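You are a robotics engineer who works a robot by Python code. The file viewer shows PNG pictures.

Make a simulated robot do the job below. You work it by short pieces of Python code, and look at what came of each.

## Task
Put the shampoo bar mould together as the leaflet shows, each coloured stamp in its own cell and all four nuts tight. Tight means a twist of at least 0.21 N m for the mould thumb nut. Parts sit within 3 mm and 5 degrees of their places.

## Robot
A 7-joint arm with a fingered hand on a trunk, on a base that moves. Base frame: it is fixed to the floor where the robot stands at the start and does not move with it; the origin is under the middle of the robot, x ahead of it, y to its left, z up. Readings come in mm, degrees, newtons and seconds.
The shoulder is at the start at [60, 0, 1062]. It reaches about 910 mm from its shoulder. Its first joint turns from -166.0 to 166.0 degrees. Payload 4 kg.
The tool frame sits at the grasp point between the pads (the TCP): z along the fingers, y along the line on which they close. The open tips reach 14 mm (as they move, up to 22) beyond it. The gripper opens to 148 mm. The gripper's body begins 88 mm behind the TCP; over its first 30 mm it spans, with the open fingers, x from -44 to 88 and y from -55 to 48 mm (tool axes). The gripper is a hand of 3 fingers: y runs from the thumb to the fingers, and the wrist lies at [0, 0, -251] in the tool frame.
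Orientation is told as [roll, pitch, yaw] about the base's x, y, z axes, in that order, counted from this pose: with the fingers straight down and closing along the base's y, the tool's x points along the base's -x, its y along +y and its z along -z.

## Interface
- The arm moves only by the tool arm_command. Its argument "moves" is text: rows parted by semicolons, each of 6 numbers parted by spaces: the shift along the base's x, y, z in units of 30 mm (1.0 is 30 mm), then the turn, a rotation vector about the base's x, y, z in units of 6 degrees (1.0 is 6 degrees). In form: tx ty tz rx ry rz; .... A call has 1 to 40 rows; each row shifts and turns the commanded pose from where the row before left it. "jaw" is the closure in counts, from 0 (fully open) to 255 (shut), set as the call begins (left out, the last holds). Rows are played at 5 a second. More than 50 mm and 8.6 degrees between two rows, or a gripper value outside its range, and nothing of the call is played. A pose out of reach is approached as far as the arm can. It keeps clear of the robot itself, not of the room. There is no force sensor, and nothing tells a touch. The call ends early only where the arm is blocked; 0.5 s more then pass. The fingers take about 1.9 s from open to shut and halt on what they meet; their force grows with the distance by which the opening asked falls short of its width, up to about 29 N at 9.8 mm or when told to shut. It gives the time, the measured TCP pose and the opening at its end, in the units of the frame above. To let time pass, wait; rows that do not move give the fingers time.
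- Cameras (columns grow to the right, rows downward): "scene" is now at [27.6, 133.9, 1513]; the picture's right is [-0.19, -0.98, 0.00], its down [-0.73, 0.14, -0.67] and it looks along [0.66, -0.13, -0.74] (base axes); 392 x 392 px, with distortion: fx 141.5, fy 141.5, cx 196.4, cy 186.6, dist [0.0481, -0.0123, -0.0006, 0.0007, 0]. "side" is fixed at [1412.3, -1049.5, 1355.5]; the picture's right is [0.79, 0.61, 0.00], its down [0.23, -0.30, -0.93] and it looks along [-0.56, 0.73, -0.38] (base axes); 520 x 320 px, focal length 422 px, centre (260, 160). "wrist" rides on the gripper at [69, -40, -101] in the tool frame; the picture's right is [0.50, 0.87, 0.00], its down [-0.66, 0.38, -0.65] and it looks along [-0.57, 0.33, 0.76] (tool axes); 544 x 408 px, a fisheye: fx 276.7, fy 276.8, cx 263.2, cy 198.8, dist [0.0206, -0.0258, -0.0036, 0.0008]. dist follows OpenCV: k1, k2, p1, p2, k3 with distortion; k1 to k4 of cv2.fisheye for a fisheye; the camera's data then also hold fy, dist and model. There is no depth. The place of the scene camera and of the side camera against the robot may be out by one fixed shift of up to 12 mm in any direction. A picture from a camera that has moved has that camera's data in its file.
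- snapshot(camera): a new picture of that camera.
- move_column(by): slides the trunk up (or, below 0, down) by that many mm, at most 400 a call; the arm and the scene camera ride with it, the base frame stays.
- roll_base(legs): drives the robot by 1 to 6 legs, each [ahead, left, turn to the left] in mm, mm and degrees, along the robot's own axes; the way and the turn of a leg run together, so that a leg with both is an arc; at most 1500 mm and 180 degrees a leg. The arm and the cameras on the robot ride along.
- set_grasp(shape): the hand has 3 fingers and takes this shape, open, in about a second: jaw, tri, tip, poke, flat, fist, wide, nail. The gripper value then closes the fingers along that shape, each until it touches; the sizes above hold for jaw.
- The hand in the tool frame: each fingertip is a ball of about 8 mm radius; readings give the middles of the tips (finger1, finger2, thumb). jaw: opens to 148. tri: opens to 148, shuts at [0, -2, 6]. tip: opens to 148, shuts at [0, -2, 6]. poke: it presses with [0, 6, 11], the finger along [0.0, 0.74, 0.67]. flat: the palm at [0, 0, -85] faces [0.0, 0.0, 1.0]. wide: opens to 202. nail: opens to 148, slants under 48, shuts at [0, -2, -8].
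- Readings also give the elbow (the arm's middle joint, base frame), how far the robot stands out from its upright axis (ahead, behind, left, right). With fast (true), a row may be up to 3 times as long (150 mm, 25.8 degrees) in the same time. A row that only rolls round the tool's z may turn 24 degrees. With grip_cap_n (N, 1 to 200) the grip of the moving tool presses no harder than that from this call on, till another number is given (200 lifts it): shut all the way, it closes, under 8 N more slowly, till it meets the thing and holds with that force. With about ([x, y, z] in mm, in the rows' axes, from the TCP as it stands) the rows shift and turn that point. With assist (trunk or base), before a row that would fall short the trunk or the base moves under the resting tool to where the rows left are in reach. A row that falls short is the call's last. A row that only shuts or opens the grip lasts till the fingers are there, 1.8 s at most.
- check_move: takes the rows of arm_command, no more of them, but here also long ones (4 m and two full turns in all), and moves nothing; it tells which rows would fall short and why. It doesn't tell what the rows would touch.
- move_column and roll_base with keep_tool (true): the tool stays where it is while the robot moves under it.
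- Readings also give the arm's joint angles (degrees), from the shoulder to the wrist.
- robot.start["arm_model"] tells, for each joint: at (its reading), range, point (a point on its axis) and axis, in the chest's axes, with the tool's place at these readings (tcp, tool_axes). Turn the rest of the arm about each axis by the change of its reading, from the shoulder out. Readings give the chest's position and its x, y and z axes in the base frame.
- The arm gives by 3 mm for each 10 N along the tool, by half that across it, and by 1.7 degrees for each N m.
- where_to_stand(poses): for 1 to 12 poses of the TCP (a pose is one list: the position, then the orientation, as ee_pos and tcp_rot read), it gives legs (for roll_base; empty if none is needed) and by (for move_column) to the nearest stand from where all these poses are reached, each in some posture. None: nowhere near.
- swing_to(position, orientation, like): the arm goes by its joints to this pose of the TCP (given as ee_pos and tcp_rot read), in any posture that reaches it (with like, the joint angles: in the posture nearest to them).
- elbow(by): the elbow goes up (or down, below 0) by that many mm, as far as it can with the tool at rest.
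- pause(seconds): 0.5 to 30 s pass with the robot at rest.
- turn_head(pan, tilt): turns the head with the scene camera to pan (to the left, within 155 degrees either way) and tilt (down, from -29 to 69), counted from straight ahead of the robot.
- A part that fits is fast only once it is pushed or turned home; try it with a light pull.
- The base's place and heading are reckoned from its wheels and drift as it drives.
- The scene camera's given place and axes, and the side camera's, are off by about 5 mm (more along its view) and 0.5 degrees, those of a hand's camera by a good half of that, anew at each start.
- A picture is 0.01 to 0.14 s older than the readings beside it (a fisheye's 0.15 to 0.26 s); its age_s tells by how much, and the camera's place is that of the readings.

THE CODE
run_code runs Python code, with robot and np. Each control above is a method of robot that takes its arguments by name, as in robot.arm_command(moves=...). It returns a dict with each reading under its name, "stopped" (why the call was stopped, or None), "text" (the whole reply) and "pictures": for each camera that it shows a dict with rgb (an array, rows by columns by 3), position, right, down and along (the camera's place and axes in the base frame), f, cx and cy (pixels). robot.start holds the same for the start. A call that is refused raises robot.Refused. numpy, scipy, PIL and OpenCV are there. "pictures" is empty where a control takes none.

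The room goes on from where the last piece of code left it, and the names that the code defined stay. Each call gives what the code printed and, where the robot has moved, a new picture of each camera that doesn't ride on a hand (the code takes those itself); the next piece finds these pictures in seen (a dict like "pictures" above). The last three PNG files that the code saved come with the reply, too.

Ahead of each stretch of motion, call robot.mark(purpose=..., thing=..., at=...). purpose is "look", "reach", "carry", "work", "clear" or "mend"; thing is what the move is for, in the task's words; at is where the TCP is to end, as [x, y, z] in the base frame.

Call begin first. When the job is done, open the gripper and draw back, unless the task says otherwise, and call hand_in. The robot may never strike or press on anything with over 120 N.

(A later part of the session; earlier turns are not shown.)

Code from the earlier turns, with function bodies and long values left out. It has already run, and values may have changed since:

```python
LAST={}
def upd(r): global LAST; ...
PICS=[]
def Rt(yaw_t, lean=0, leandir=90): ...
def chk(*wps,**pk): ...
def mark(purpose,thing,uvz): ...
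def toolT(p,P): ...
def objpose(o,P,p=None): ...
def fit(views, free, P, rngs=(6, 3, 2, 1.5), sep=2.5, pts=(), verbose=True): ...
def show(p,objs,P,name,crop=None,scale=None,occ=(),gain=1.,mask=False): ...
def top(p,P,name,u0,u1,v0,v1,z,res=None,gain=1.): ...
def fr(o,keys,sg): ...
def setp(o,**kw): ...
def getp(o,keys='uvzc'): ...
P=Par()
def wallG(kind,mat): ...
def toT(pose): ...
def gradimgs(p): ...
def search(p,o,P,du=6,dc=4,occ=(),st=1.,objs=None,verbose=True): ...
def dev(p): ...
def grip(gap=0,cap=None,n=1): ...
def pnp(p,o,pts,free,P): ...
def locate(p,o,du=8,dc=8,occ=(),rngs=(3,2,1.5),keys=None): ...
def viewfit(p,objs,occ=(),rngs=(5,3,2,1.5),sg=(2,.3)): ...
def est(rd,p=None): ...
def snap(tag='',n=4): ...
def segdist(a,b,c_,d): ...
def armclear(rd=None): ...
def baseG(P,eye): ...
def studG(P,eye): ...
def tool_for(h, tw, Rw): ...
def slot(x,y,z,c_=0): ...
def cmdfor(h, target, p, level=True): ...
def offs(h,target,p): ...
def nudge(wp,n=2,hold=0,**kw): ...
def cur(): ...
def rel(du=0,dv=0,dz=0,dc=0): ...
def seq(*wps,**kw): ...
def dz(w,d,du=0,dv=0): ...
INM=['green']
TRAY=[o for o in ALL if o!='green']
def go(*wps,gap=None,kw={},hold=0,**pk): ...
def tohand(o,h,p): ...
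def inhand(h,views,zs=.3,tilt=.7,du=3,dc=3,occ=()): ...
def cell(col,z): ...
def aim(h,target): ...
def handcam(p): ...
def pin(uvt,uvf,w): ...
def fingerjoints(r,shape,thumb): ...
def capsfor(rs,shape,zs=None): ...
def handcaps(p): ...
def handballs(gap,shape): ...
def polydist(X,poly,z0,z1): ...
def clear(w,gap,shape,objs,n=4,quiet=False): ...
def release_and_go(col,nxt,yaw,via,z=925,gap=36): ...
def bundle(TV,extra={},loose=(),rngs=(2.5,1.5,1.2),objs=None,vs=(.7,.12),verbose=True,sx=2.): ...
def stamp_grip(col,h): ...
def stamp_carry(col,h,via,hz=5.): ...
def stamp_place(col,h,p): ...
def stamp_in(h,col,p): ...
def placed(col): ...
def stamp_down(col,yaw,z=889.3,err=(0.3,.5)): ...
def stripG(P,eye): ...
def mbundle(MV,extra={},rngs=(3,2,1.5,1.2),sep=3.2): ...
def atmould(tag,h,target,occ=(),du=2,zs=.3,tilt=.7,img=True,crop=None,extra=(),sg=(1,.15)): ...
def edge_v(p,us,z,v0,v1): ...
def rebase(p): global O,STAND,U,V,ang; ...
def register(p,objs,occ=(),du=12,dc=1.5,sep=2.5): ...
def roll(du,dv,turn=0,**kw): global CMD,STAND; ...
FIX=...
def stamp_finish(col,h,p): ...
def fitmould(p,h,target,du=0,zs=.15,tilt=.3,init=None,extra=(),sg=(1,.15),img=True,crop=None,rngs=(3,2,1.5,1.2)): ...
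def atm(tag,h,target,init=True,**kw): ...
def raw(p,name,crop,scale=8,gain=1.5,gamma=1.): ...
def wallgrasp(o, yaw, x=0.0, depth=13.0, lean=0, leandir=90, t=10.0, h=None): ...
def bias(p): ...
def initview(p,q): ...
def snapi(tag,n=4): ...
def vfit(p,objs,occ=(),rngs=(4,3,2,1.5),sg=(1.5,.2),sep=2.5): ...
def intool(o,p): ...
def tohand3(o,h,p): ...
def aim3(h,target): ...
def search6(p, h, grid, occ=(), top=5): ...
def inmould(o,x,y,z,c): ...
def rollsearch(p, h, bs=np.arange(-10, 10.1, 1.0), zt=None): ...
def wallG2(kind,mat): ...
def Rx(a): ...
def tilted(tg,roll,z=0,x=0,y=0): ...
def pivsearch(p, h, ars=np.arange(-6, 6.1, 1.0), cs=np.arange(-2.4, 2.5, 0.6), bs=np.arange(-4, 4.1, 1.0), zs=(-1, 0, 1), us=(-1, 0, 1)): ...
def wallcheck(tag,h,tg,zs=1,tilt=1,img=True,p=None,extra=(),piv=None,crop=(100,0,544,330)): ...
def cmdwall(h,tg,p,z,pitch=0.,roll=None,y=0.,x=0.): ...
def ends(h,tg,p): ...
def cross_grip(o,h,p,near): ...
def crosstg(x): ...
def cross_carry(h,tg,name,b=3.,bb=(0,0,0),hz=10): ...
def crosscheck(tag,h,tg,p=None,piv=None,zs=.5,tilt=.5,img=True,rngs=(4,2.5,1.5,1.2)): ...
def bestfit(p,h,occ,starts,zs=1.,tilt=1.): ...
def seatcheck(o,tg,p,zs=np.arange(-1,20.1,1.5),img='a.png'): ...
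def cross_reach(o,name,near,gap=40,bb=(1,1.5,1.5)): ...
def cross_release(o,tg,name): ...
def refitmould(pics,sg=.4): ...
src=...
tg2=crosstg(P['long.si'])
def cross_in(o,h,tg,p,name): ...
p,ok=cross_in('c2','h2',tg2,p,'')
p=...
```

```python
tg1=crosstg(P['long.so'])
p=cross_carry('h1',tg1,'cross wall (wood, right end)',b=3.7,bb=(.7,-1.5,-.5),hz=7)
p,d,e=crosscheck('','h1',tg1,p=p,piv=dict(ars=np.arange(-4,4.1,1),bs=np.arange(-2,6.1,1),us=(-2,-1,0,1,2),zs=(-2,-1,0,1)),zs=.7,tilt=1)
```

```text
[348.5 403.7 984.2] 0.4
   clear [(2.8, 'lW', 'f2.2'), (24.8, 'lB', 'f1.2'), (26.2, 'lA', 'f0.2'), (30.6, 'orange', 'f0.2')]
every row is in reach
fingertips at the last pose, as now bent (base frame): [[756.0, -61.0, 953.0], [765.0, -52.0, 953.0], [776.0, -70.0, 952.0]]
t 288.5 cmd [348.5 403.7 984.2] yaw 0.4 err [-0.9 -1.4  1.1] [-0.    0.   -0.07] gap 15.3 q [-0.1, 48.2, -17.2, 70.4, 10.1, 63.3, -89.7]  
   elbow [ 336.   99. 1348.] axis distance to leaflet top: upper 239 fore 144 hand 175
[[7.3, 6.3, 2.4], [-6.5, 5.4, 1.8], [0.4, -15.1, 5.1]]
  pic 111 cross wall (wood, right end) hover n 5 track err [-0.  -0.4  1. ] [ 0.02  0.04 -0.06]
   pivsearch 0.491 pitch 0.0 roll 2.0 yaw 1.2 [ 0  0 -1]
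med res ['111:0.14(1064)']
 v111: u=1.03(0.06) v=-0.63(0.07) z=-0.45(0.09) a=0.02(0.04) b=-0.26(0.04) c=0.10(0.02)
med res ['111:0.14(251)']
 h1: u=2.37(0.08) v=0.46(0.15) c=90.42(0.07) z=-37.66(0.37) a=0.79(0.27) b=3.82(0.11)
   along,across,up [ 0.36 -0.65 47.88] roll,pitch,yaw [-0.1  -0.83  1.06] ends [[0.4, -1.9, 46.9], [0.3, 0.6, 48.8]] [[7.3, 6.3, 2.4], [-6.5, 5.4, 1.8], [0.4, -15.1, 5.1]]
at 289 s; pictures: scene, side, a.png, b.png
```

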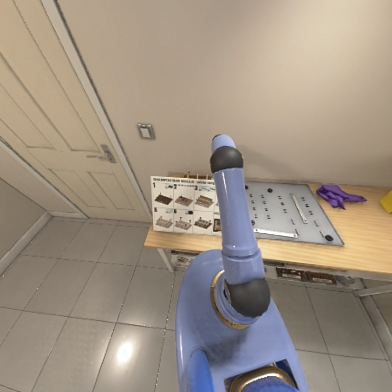

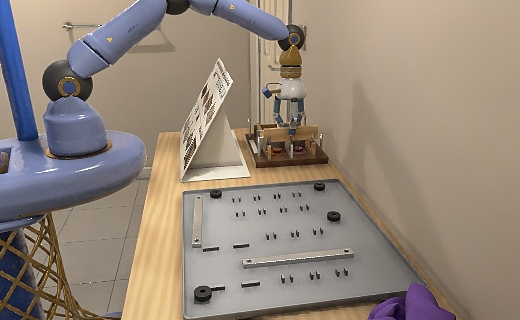

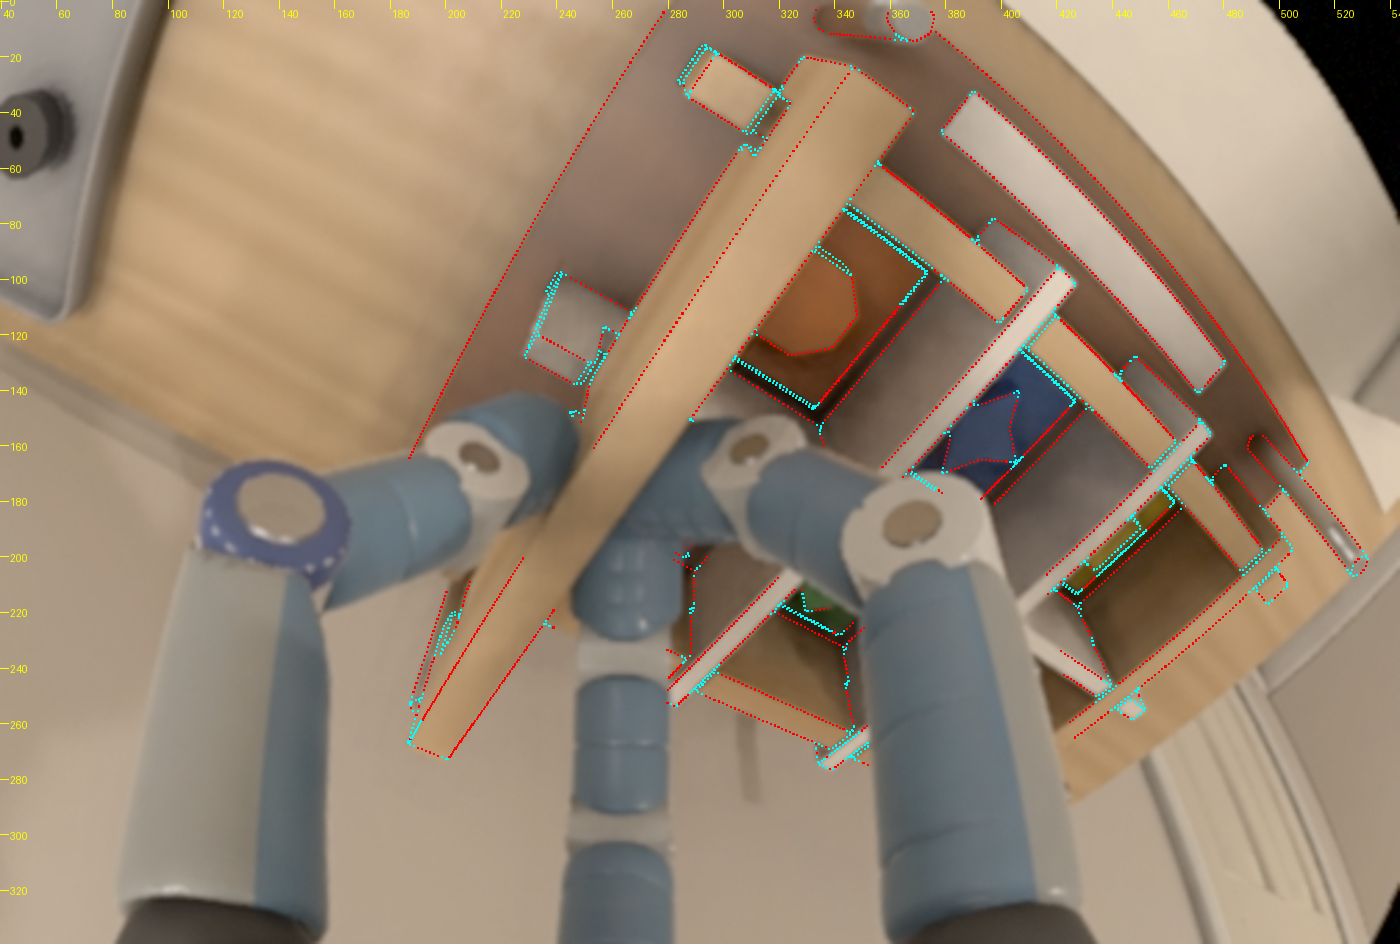

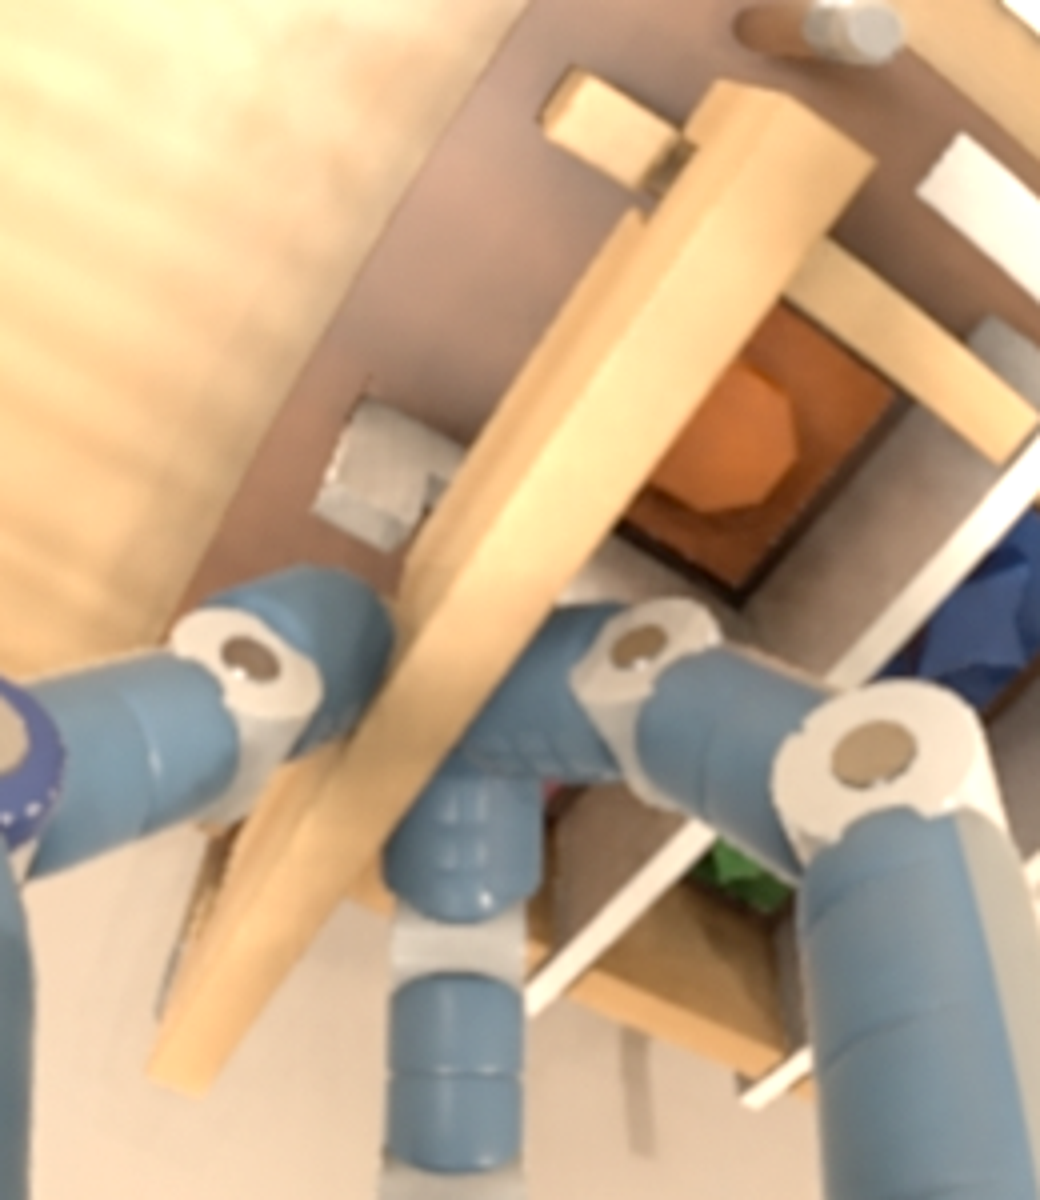

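```python
p,ok=cross_in('c1','h1',tg1,p,''); print(ok)
if ok: p=cross_release('c1',tg1,'cross wall (wood, right end)')
```

```text
t 290.1 cmd [348.1 404.  961.4] yaw -0.6 err [ 1.1 -1.   1.5] [-0.17  0.3   0.19] gap 15.3 q [0.7, 50.6, -16.5, 70.1, 10.7, 62.2, -89.3]  
  pic 112 c1 hover 2 n 5 track err [ 1.3 -0.6  1.1] [-0.12  0.31  0.15]
med res ['112:0.14(991)']
 v112: u=0.59(0.05) v=-0.68(0.05) z=-0.02(0.07) a=0.06(0.03) b=-0.25(0.03) c=0.13(0.02)
med res ['112:0.18(255)']
 h1: u=2.51(0.07) v=0.55(0.14) c=90.28(0.07) z=-37.72(0.25) a=1.04(0.24) b=3.74(0.10)
   along,across,up [-0.15 -1.08 25.45] roll,pitch,yaw [ 0.2  -0.14  0.12] ends [[-0.1, -1.2, 25.3], [-0.1, -0.9, 25.6]] [[7.3, 6.3, 2.4], [-6.5, 5.4, 1.8], [0.4, -15.1, 5.1]]
t 291.4 cmd [347.3 404.2 954.3] yaw -0.8 err [ 1.  -0.9  1.8] [-0.17  0.3   0.31] gap 14.9 q [0.6, 51.2, -16.4, 70.1, 10.8, 61.5, -89.2]  
  pic 113 c1 in n 5 track err [ 1.4 -0.4  1.8] [-0.06  0.28  0.28]
med res ['113:0.14(1060)']
 v113: u=-0.03(0.04) v=-0.66(0.04) z=-0.64(0.06) a=0.02(0.03) b=-0.24(0.03) c=0.11(0.02)
med res ['113:0.10(233)']
 h1: u=2.66(0.09) v=0.58(0.14) c=90.30(0.08) z=-37.97(0.31) a=0.98(0.27) b=3.41(0.10)
   along,across,up [ 0.26  0.04 18.18] roll,pitch,yaw [-0.16 -0.11  0.12] ends [[0.3, -0.1, 18.1], [0.3, 0.2, 18.3]] [[6.8, 4.6, 3.2], [-6.4, 6.1, 3.1], [0.4, -15.1, 5.1]]
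aimed z 18.38175316509819
True
t 293.0 cmd [347.3 404.2 954.3] yaw -0.8 err [ 1.1 -1.   1.4] [-0.17  0.3   0.31] gap 30.9 q [0.7, 51.2, -16.3, 70.2, 10.8, 61.5, -89.2]  
   tips [[19.2, 10.8, 6.6], [-20.2, 11.2, 5.9], [0.0, -23.4, 6.2]]
  pic 114 c1 released n 5 track err [ 1.5 -0.6  1.3] [-0.11  0.3   0.26]
[(0.56, -1.0), (0.57, 0.5), (0.59, 2.0), (0.57, 3.5), (0.54, 5.0), (0.48, 6.5), (0.41, 8.0), (0.35, 9.5), (0.3, 11.0), (0.27, 12.5), (0.26, 14.0), (0.25, 15.5), (0.24, 17.0), (0.25, 18.5), (0.27, 20.0)]
med res ['114:0.15(1231)']
 v114: u=0.01(0.04) v=-0.45(0.04) z=-0.51(0.06) a=0.06(0.03) b=-0.27(0.03) c=0.13(0.02)
med res ['114:0.12(227)']
 c1: u=98.27(0.15) v=-0.12(0.17) z=-0.01(0.40) a=0.83(0.34) b=-0.52(0.21) c=90.10(0.08)
at 293 s; pictures: scene, side, a.png, b.png, c.png
```

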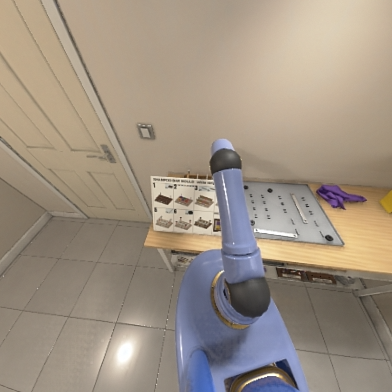

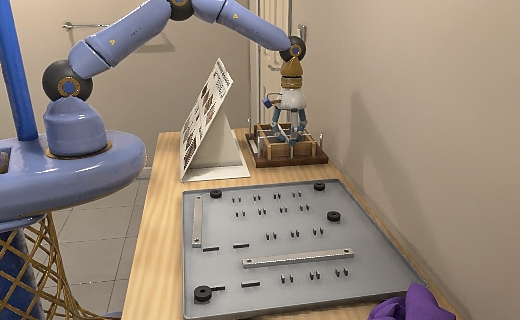

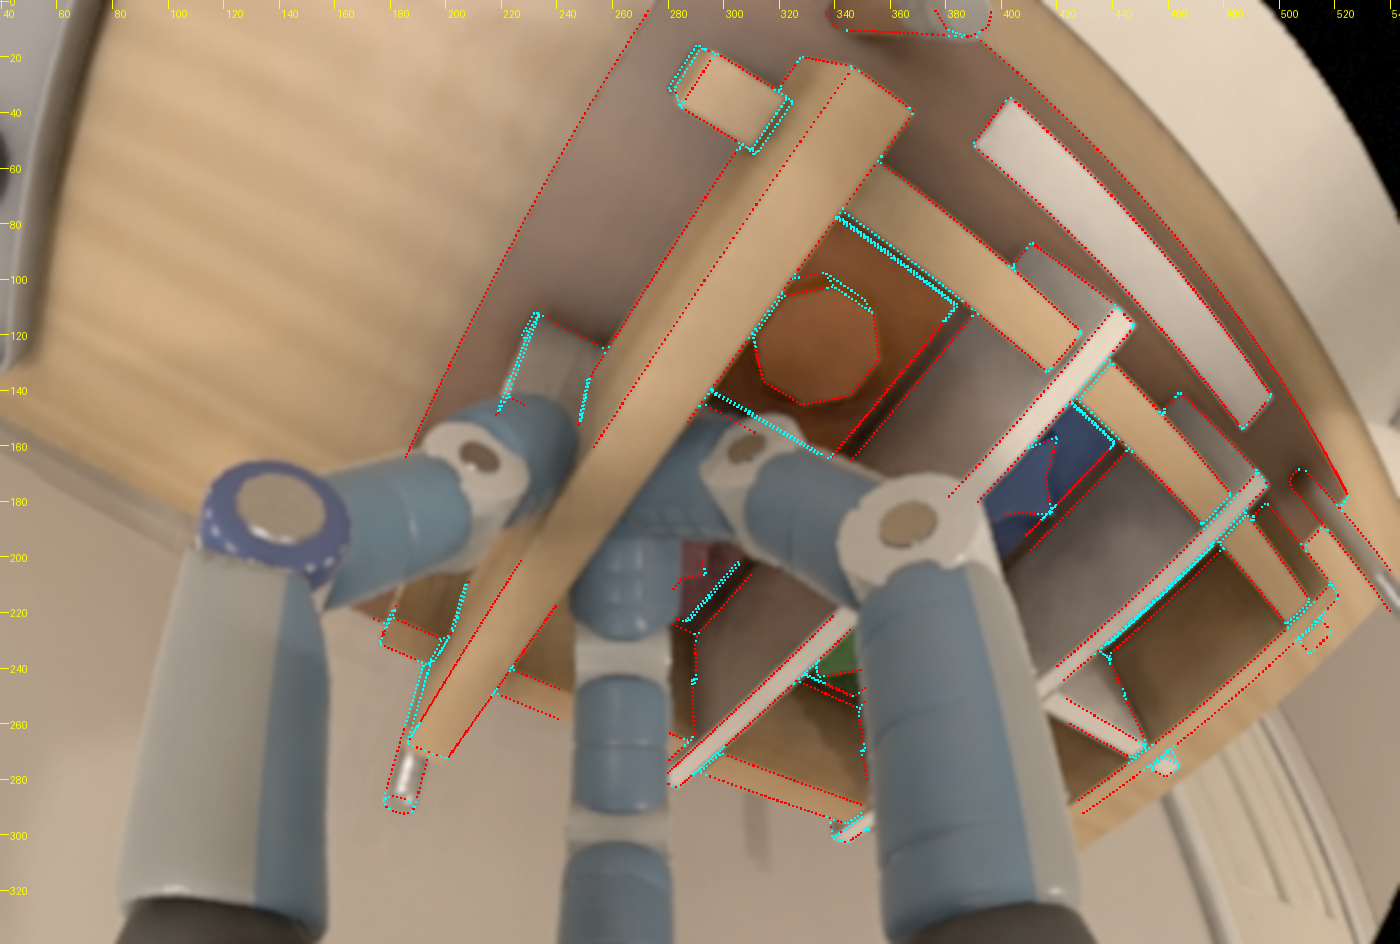

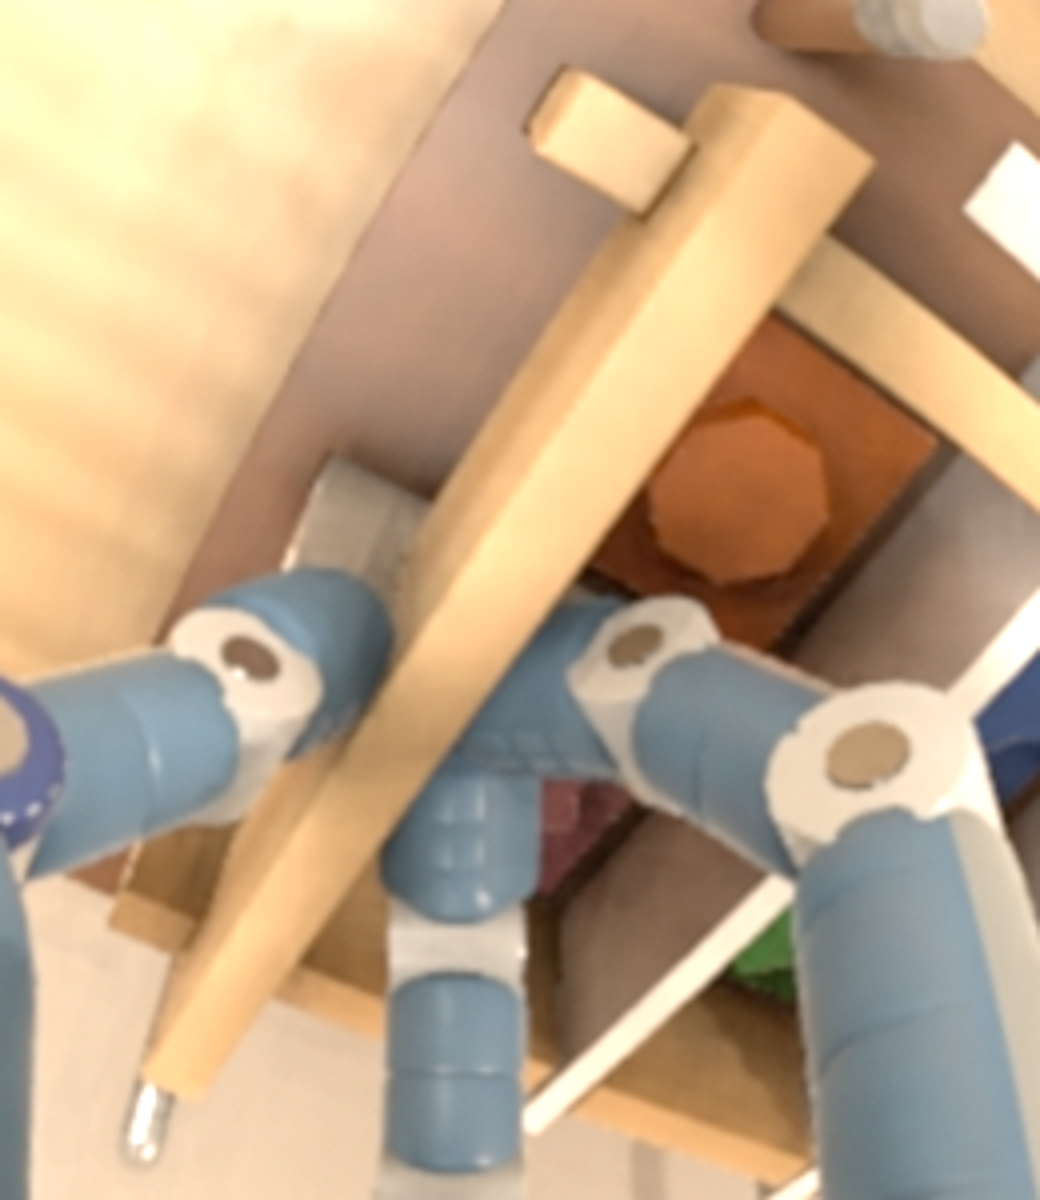

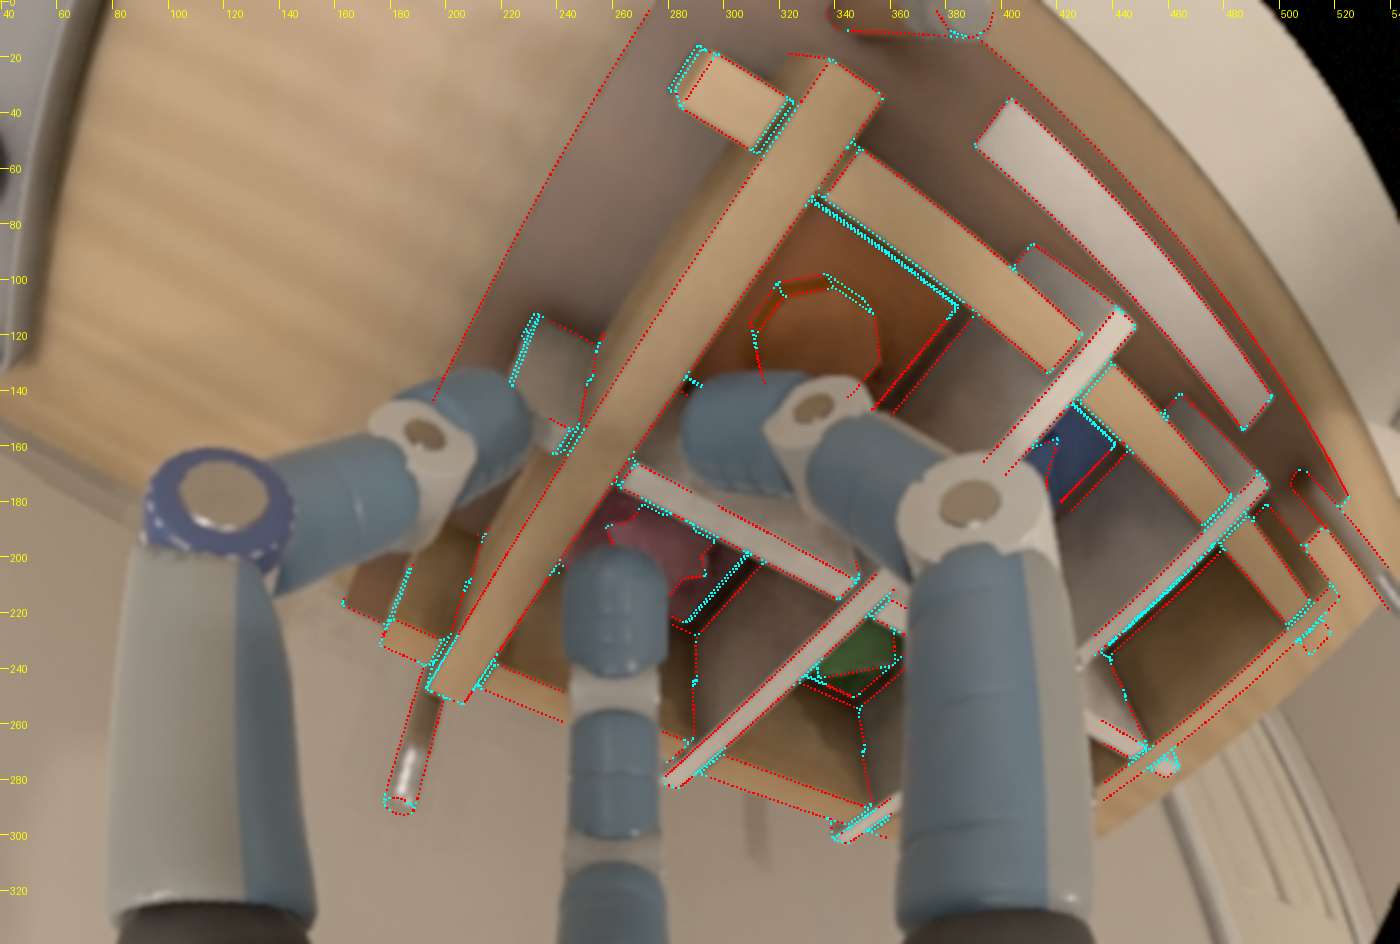

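```python
setp('c1',a=0,z=.3); 
for f in FIX:
    if f[0]=='rim': print(f[0],np.round(f[1],1).tolist(),f[2],f[3])
top(PICS[108],P,'a.png',540,780,70,200,882.2,gain=1.2)
top(PICS[108],P,'b.png',540,780,70,200,894,gain=1.2)
for o in ('barA','barB'):
    print(o,getp(o,'uvc'))
    for yaw in (P[o+'.c']-90,P[o+'.c']+90):
        for gap in (40,46):
            r_=gap/2+8; a=np.radians(yaw); w=(P[o+'.u']-r_/4*np.cos(a),P[o+'.v']-r_/4*np.sin(a),884.5,yaw); print(round(yaw),gap,end=''); clear(w,gap,'nail',[o,'nut1'],n=3)
print([ (f[0],np.round(np.mean(f[1],0)).tolist(),f[3]) for f in FIX if f[0] in('pin','post')])
```

```text
rim [[520.0, 90.0], [968.0, 90.0], [968.0, 92.0], [520.0, 92.0]] 880 894
rim [[520.0, 499.5], [968.0, 499.5], [968.0, 501.5], [520.0, 501.5]] 880 894
rim [[520.0, 90.0], [522.0, 90.0], [522.0, 501.0], [520.0, 501.0]] 880 894
rim [[965.0, 90.0], [967.0, 90.0], [967.0, 501.0], [965.0, 501.0]] 880 894
barA [659.92 122.19  -2.5 ]
-92 40   clear [(-7.9, 'rim', 'f2.2'), (3.2, 'barA', 'f0.2'), (45.2, 'nut1', 'f0.1')]
-92 46   clear [(-8.6, 'rim', 'f2.2'), (5.5, 'barA', 'f0.2'), (43.3, 'nut1', 'f0.1')]
88 40   clear [(-6.6, 'rim', 'f0.2'), (3.2, 'barA', 'f1.2'), (72.3, 'post', 'f0.1')]
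88 46   clear [(-7.8, 'rim', 'f0.2'), (5.5, 'barA', 'f1.2'), (71.7, 'post', 'f0.1')]
barB [840.31 306.39  89.97]
0 40   clear [(-0.1, 'pin', 'f2.2'), (3.2, 'barB', 'f0.2'), (9.5, 'pin', 'f2.2')]
0 46   clear [(-1.1, 'pin', 'f2.2'), (5.5, 'barB', 'f1.2'), (9.0, 'pin', 'f2.2')]
180 40   clear [(1.8, 'pin', 'f1.1'), (3.2, 'barB', 'f1.2'), (4.2, 'pin', 'f1.2')]
180 46   clear [(-0.3, 'pin', 'f1.1'), (3.4, 'pin', 'f1.2'), (5.5, 'barB', 'f1.2')]
[('pin', [755.0, 262.0], 895), ('pin', [755.0, 276.0], 895), ('pin', [755.0, 316.0], 895), ('pin', [755.0, 326.0], 895), ('pin', [755.0, 364.0], 895), ('pin', [755.0, 378.0], 895), ('pin', [886.0, 262.0], 895), ('pin', [886.0, 276.0], 895), ('pin', [886.0, 316.0], 895), ('pin', [886.0, 326.0], 895), ('pin', [886.0, 364.0], 895), ('pin', [886.0, 378.0], 895), ('post', [776.0, 144.0], 893), ('post', [776.0, 202.0], 893), ('post', [894.0, 144.0], 893), ('post', [894.0, 202.0], 893)]
at 293 s; pictures: a.png, b.png
```

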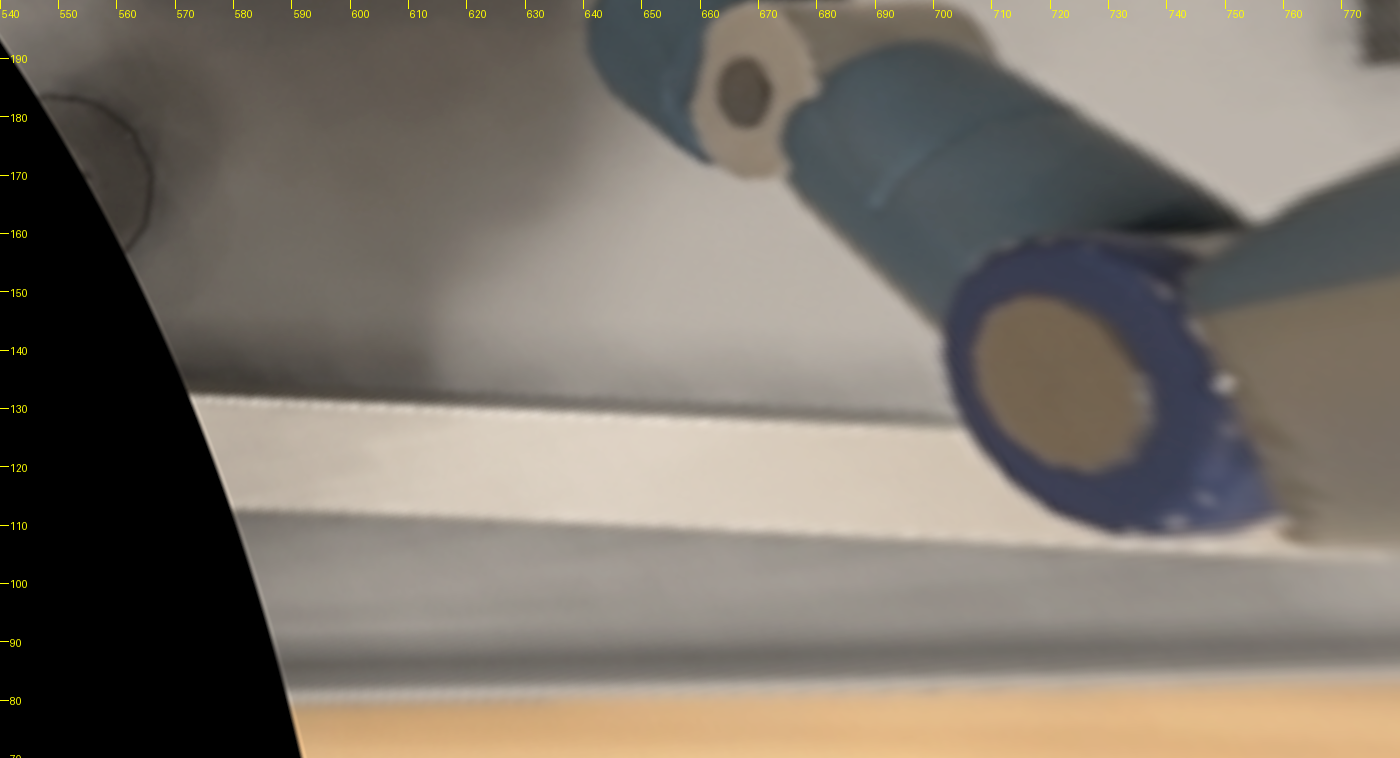

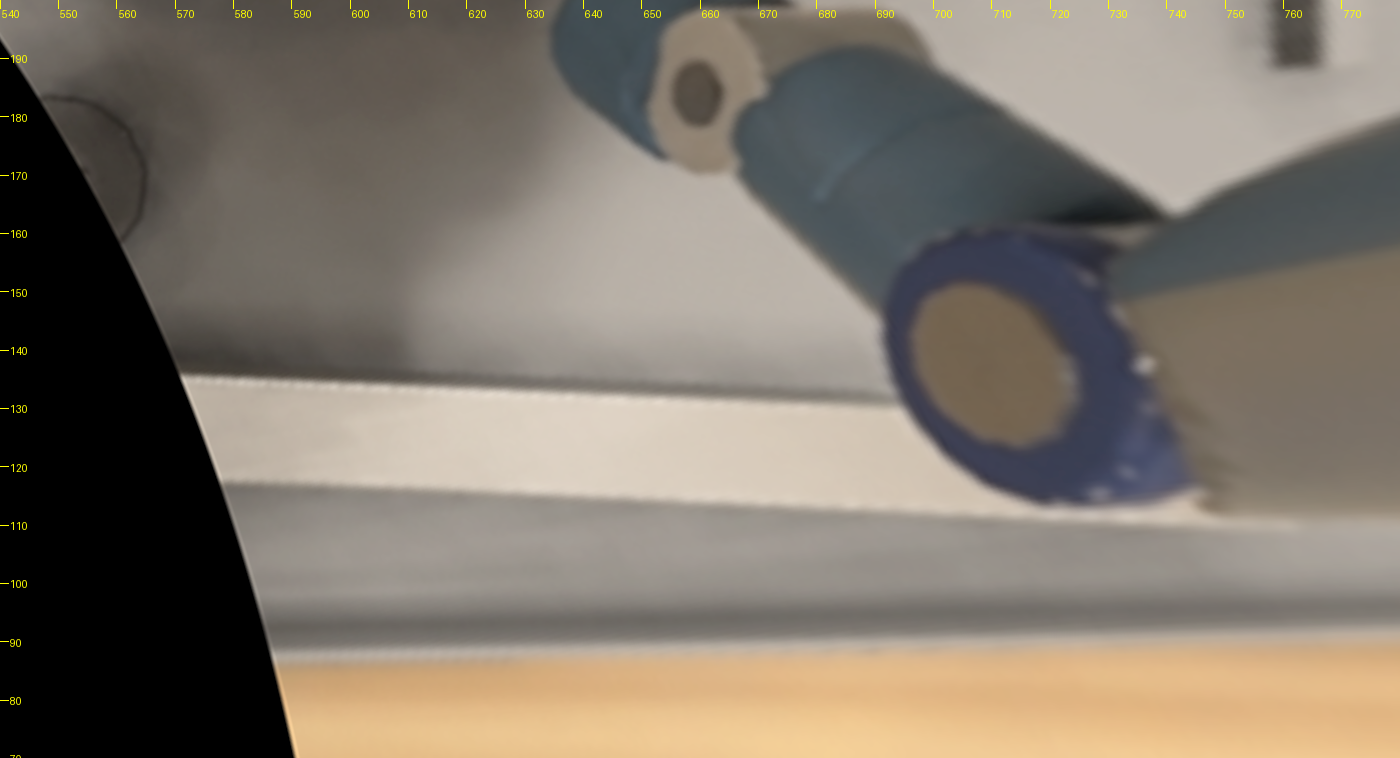

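```python
def bargrasp(o,yaw,gap,z=884.5,x=0.,sh=0.):
    r_=gap/2+8; a=np.radians(yaw); c=np.radians(P[o+'.c']); k=r_/4+sh
    return (P[o+'.u']+x*np.cos(c)-k*np.cos(a),P[o+'.v']+x*np.sin(c)-k*np.sin(a),z,Rt(yaw))
gb=bargrasp('barB',P['barB.c']-270,40); a=cur(); mark('reach','clamp bar (left)',gb[:3])
W=[dz(a,38,8),(440,395,998,-35),(640,350,990,-105),(810,312,972,-168),dz(gb,66,-2,0)]
print(chk(*W,blend=35)[:300])
r=go(*W,blend=35,acc=12,vend=7); print(r['joint angles'])
r=upd(robot.set_grasp(shape='nail'))
go(dz(gb,30,-2,0),gap=40,vmax=6,acc=5,vend=4,hold=2); print(LAST['fingertips'])
p=snap('barB hover'); vfit(p,['barB','nut3','nut4','barA'],rngs=(6,4,2,1.5),sg=(2.5,.2)); fit([(p,['barB'],())],fr('barB','uvc',1),P,rngs=(2,1.5,1.2)); print(bias(p))
show(p,['barB','nut3','nut4','barA'],P,'a.png',crop=(0,0,544,340),gain=1.3); top(p,P,'b.png',770,920,220,420,895,gain=1.2)
```

```text
every row is in reach
fingertips at the last pose, as now bent (base frame): [[1085.0, -463.0, 945.0], [1058.0, -491.0, 945.0], [1047.0, -453.0, 945.0]]
t 298.6 cmd [845.3 306.4 950.5] yaw 180.0 err [-0.7  0.   1.3] [-0.2  -0.1   0.03] gap 30.3 q [47.1, 72.9, -46.3, 35.9, 44.2, 81.4, 34.3]  
[47.1, 72.9, -46.3, 35.9, 44.2, 81.4, 34.3]
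t 301.9 cmd [845.3 306.4 914.5] yaw 180.0 err [ 0.4 -0.1  0.5] [ 0.   -0.2   0.13] gap 45.1 q [46.7, 75.2, -45.2, 37.8, 44.5, 77.3, 33.5]  
[[22.0, 13.0, -8.8], [-22.5, 12.8, -8.8], [-0.3, -32.9, -3.8]]
  pic 115 barB hover n 5 track err [1.6 0.6 0.6] [ 0.03 -0.24  0.16]
med res ['115:0.34(369)']
 v115: u=0.97(0.07) v=-0.42(0.17) z=0.60(0.24) a=0.31(0.10) b=0.42(0.06) c=0.04(0.04)
med res ['115:0.33(278)']
 barB: u=840.31(0.03) v=306.42(0.14) c=90.00(0.03)
[2.56 0.19 1.15]
at 302 s; pictures: scene, side, a.png, b.png
```

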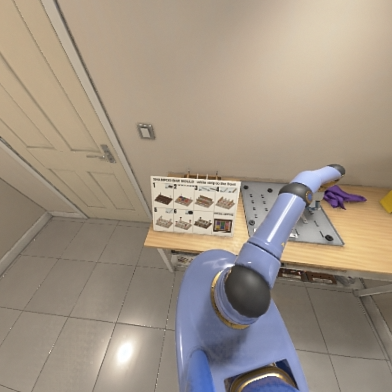

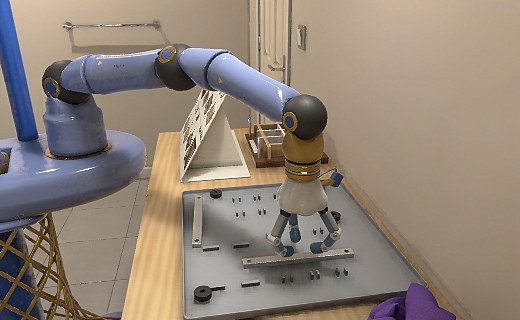

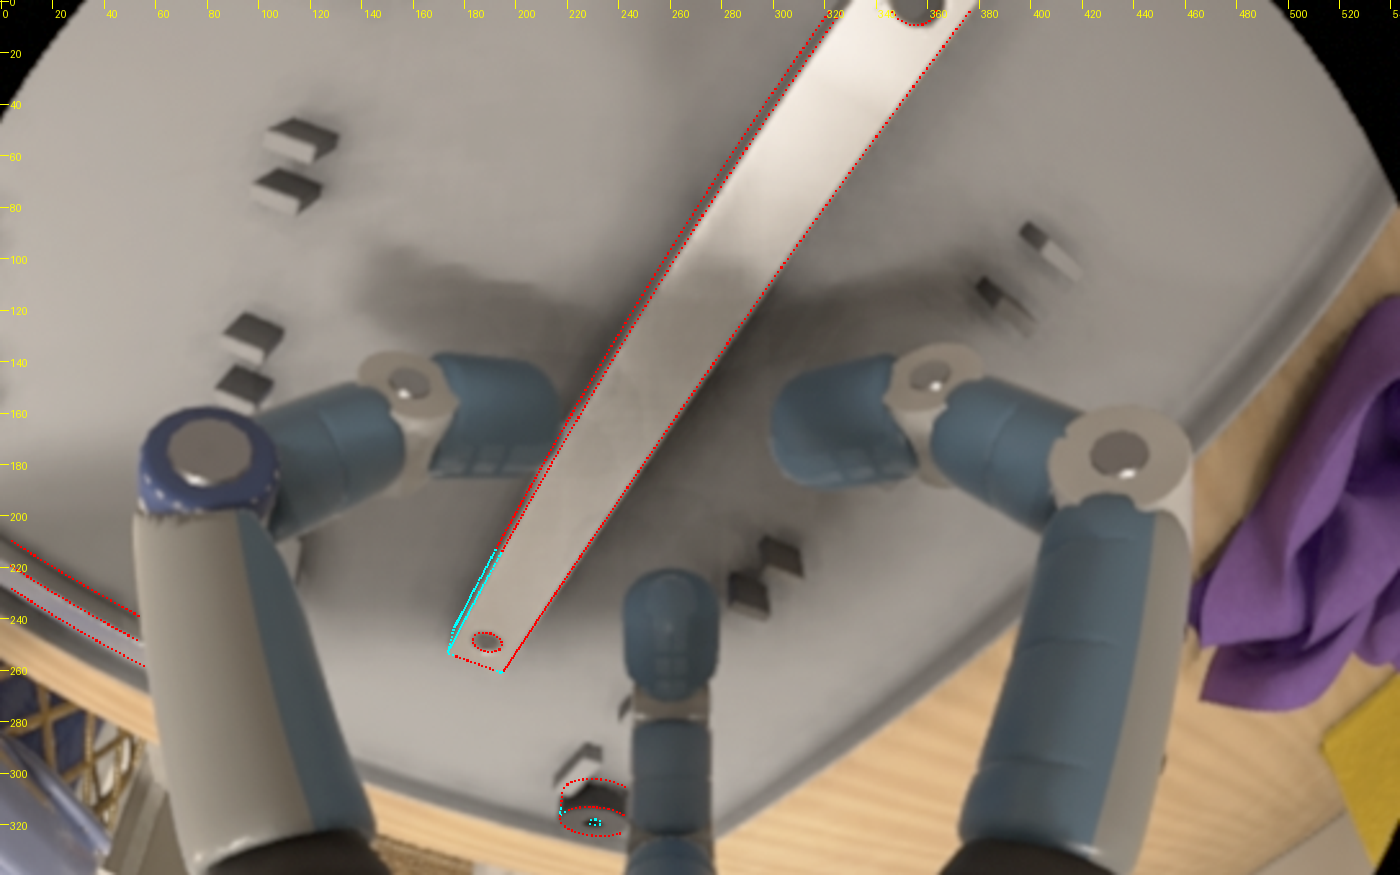

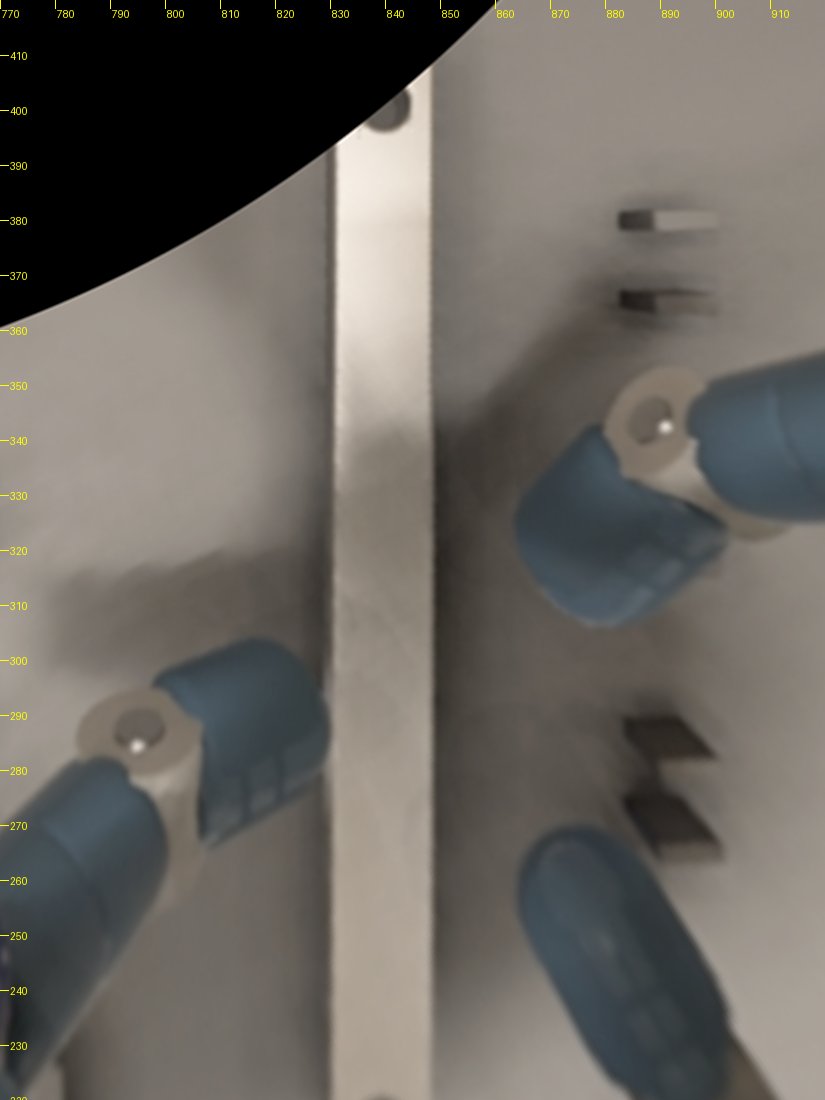

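```python
gb=bargrasp('barB',P['barB.c']-270,40,z=884.6,x=3.5); b=bias(p); w=dz(gb,-b[2]*.6,-b[0],-b[1])
go(dz(w,17),w,vmax=8,acc=6,vend=3,blend=6,hold=2); print(LAST['fingertips'])
p=snapi('barB down'); vfit(p,['barB'],sg=(1.,.1)); e=toolT(p,P)[0]-gb[:3]; print(e)
if np.abs(e[:2]).max()<3:
    r=grip(0,5,n=3); p=snapi('barB gripped'); tohand3('barB','hbB',p); print(getp('hbB','uvzabc'))
    search6(p,'hbB',dict(u=np.arange(-3,8.1,.7),v=[-1,0,1],z=[-1,0,1],c=np.arange(-3,3.1,.5)),top=2); inhand('hbB',[p],zs=.5,tilt=.5,du=0)
    show(p,['hbB'],P,'a.png',crop=(100,0,460,330),gain=1.3)
else: show(p,['barB'],P,'a.png',crop=(100,0,460,330),gain=1.3)
```

```text
t 303.6 cmd [844.8 309.7 883.9] yaw -180.0 err [ 1.8 -0.3 -0. ] [ 0.  -0.2 -0. ] gap 39.6 q [47.4, 78.6, -44.2, 35.8, 44.7, 75.3, 34.4]  
[[24.0, 13.8, -8.8], [-24.3, 13.7, -7.5], [0.0, -28.5, -7.6]]
  pic 116 barB down n 5 track err [ 2.2 -0.  -0.5] [ 0.   -0.23  0.13]
med res ['116:0.28(407)']
 v116: u=0.46(0.05) v=0.67(0.09) z=0.40(0.14) a=0.39(0.07) b=0.43(0.09) c=0.14(0.03)
[ 0.07  0.45 -0.76]
t 304.7 cmd [844.8 309.7 883.9] yaw -180.0 err [ 2.2 -0.4 -0.2] [ 0.  -0.2 -0. ] gap 25.9 q [47.4, 78.6, -44.2, 35.8, 44.8, 75.3, 34.4]  
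   tips [[15.2, 9.5, -8.0], [-16.1, 9.9, -7.7], [0.1, -23.7, -9.0]]
  pic 117 barB gripped n 5 track err [ 2.4 -0.  -0.6] [ 0.03 -0.22  0.12]
[  7.35   3.93  -1.52   0.42   0.21 -90.25]
0.607 {'u': np.float64(-1.6), 'v': np.float64(-1.0), 'z': np.float64(-1.0), 'c': np.float64(0.0)}
0.607 {'u': np.float64(-1.6), 'v': np.float64(0.0), 'z': np.float64(-1.0), 'c': np.float64(0.0)}
med res ['117:0.17(336)']
 hbB: u=6.03(0.06) v=3.61(0.10) c=-90.39(0.05) z=-2.06(0.15) a=0.70(0.12) b=-0.09(0.27)
at 305 s; pictures: scene, side, a.png
```

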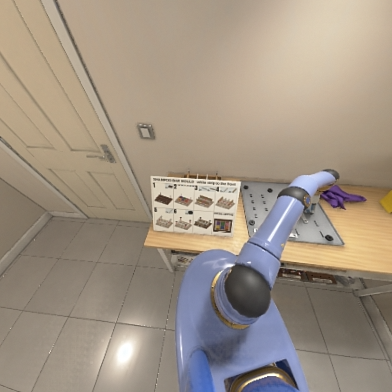

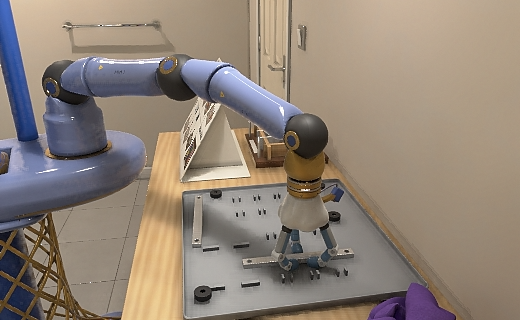

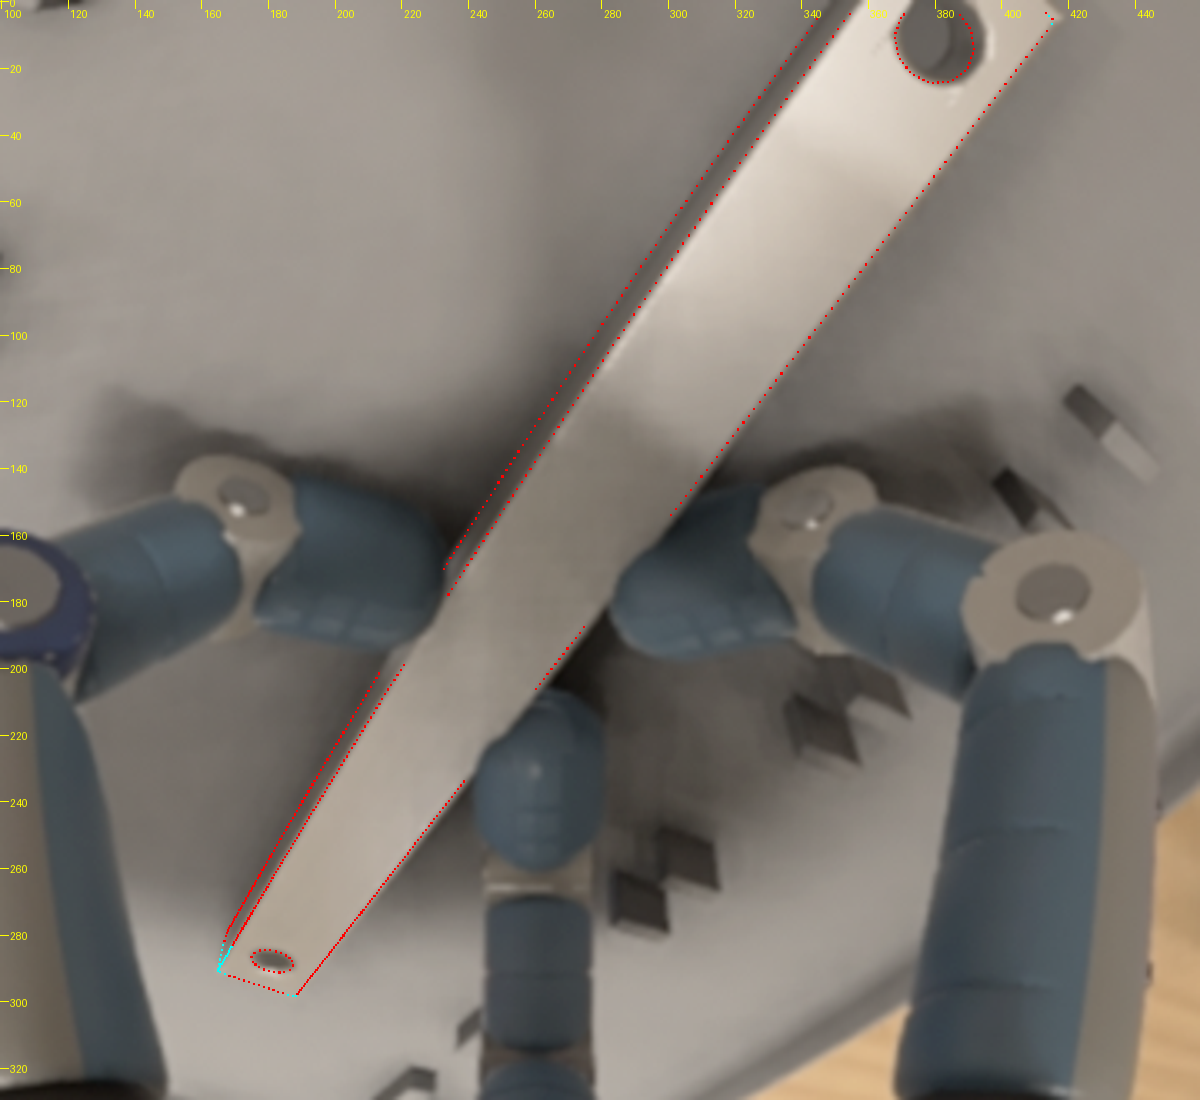

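```python
P['bar.hr']=5.0
fit([(p,['hbB'],())],{**fr('hbB','uvc',1),**fr('hbB','z',.3),**fr('hbB','ab',.2),'bar.hr':.5,'bar.hs':.5,'bar.w':.2,'bar.l':.5},P,rngs=(2.5,1.5,1.2),sep=1.5)
TRAY.remove('barB'); tgbL=slot(-P['mb.sx'],0,0,90)
mark('carry','clamp bar (left)',(tgbL[0][0]+6,tgbL[0][1]+3.5,942))
a=cur(); r=seq(dz(a,4),dz(a,11),dz(a,19),dz(a,26),dz(a,26)); print(r['fingertips'])
p=snapi('barB lifted'); search6(p,'hbB',dict(u=np.arange(-3,6.1,1),z=[-3,-2,-1,0,1],a=np.arange(-4,4.1,1),c=np.arange(-2,2.1,1)),top=2); inhand('hbB',[p],zs=1,tilt=1,du=0)
show(p,['hbB'],P,'a.png',crop=(100,0,460,330),gain=1.3)
```

```text
med res ['117:0.18(350)']
 hbB: u=6.06(0.09) v=3.11(0.24) c=-90.48(0.05) z=-1.87(0.23) a=1.00(0.13) b=-0.20(0.17)
 bar: hr=5.20(0.18) hs=189.00(0.43) w=18.15(0.07) l=212.69(0.49)
t 306.0 cmd [844.8 309.7 909.9] yaw -180.0 err [1.5 0.9 0.1] [ 0.  -0.2 -0. ] gap 17.3 q [47.4, 76.4, -44.3, 35.6, 43.9, 77.5, 34.6]  
[[8.6, 8.3, -8.9], [-11.1, 7.3, -11.1], [0.1, -21.2, -8.2]]
  pic 118 barB lifted n 5 track err [ 2.4  0.9 -0.4] [-0.01 -0.2   0.13]
0.435 {'u': np.float64(3.0), 'z': np.float64(-3.0), 'a': np.float64(-3.0), 'c': np.float64(0.0)}
0.428 {'u': np.float64(3.0), 'z': np.float64(-2.0), 'a': np.float64(-2.0), 'c': np.float64(0.0)}
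med res ['118:0.24(293)']
 hbB: u=7.75(0.09) v=2.98(0.23) c=-90.01(0.07) z=-9.35(0.26) a=-4.00(0.23) b=0.83(0.28)
at 306 s; pictures: scene, side, a.png
```

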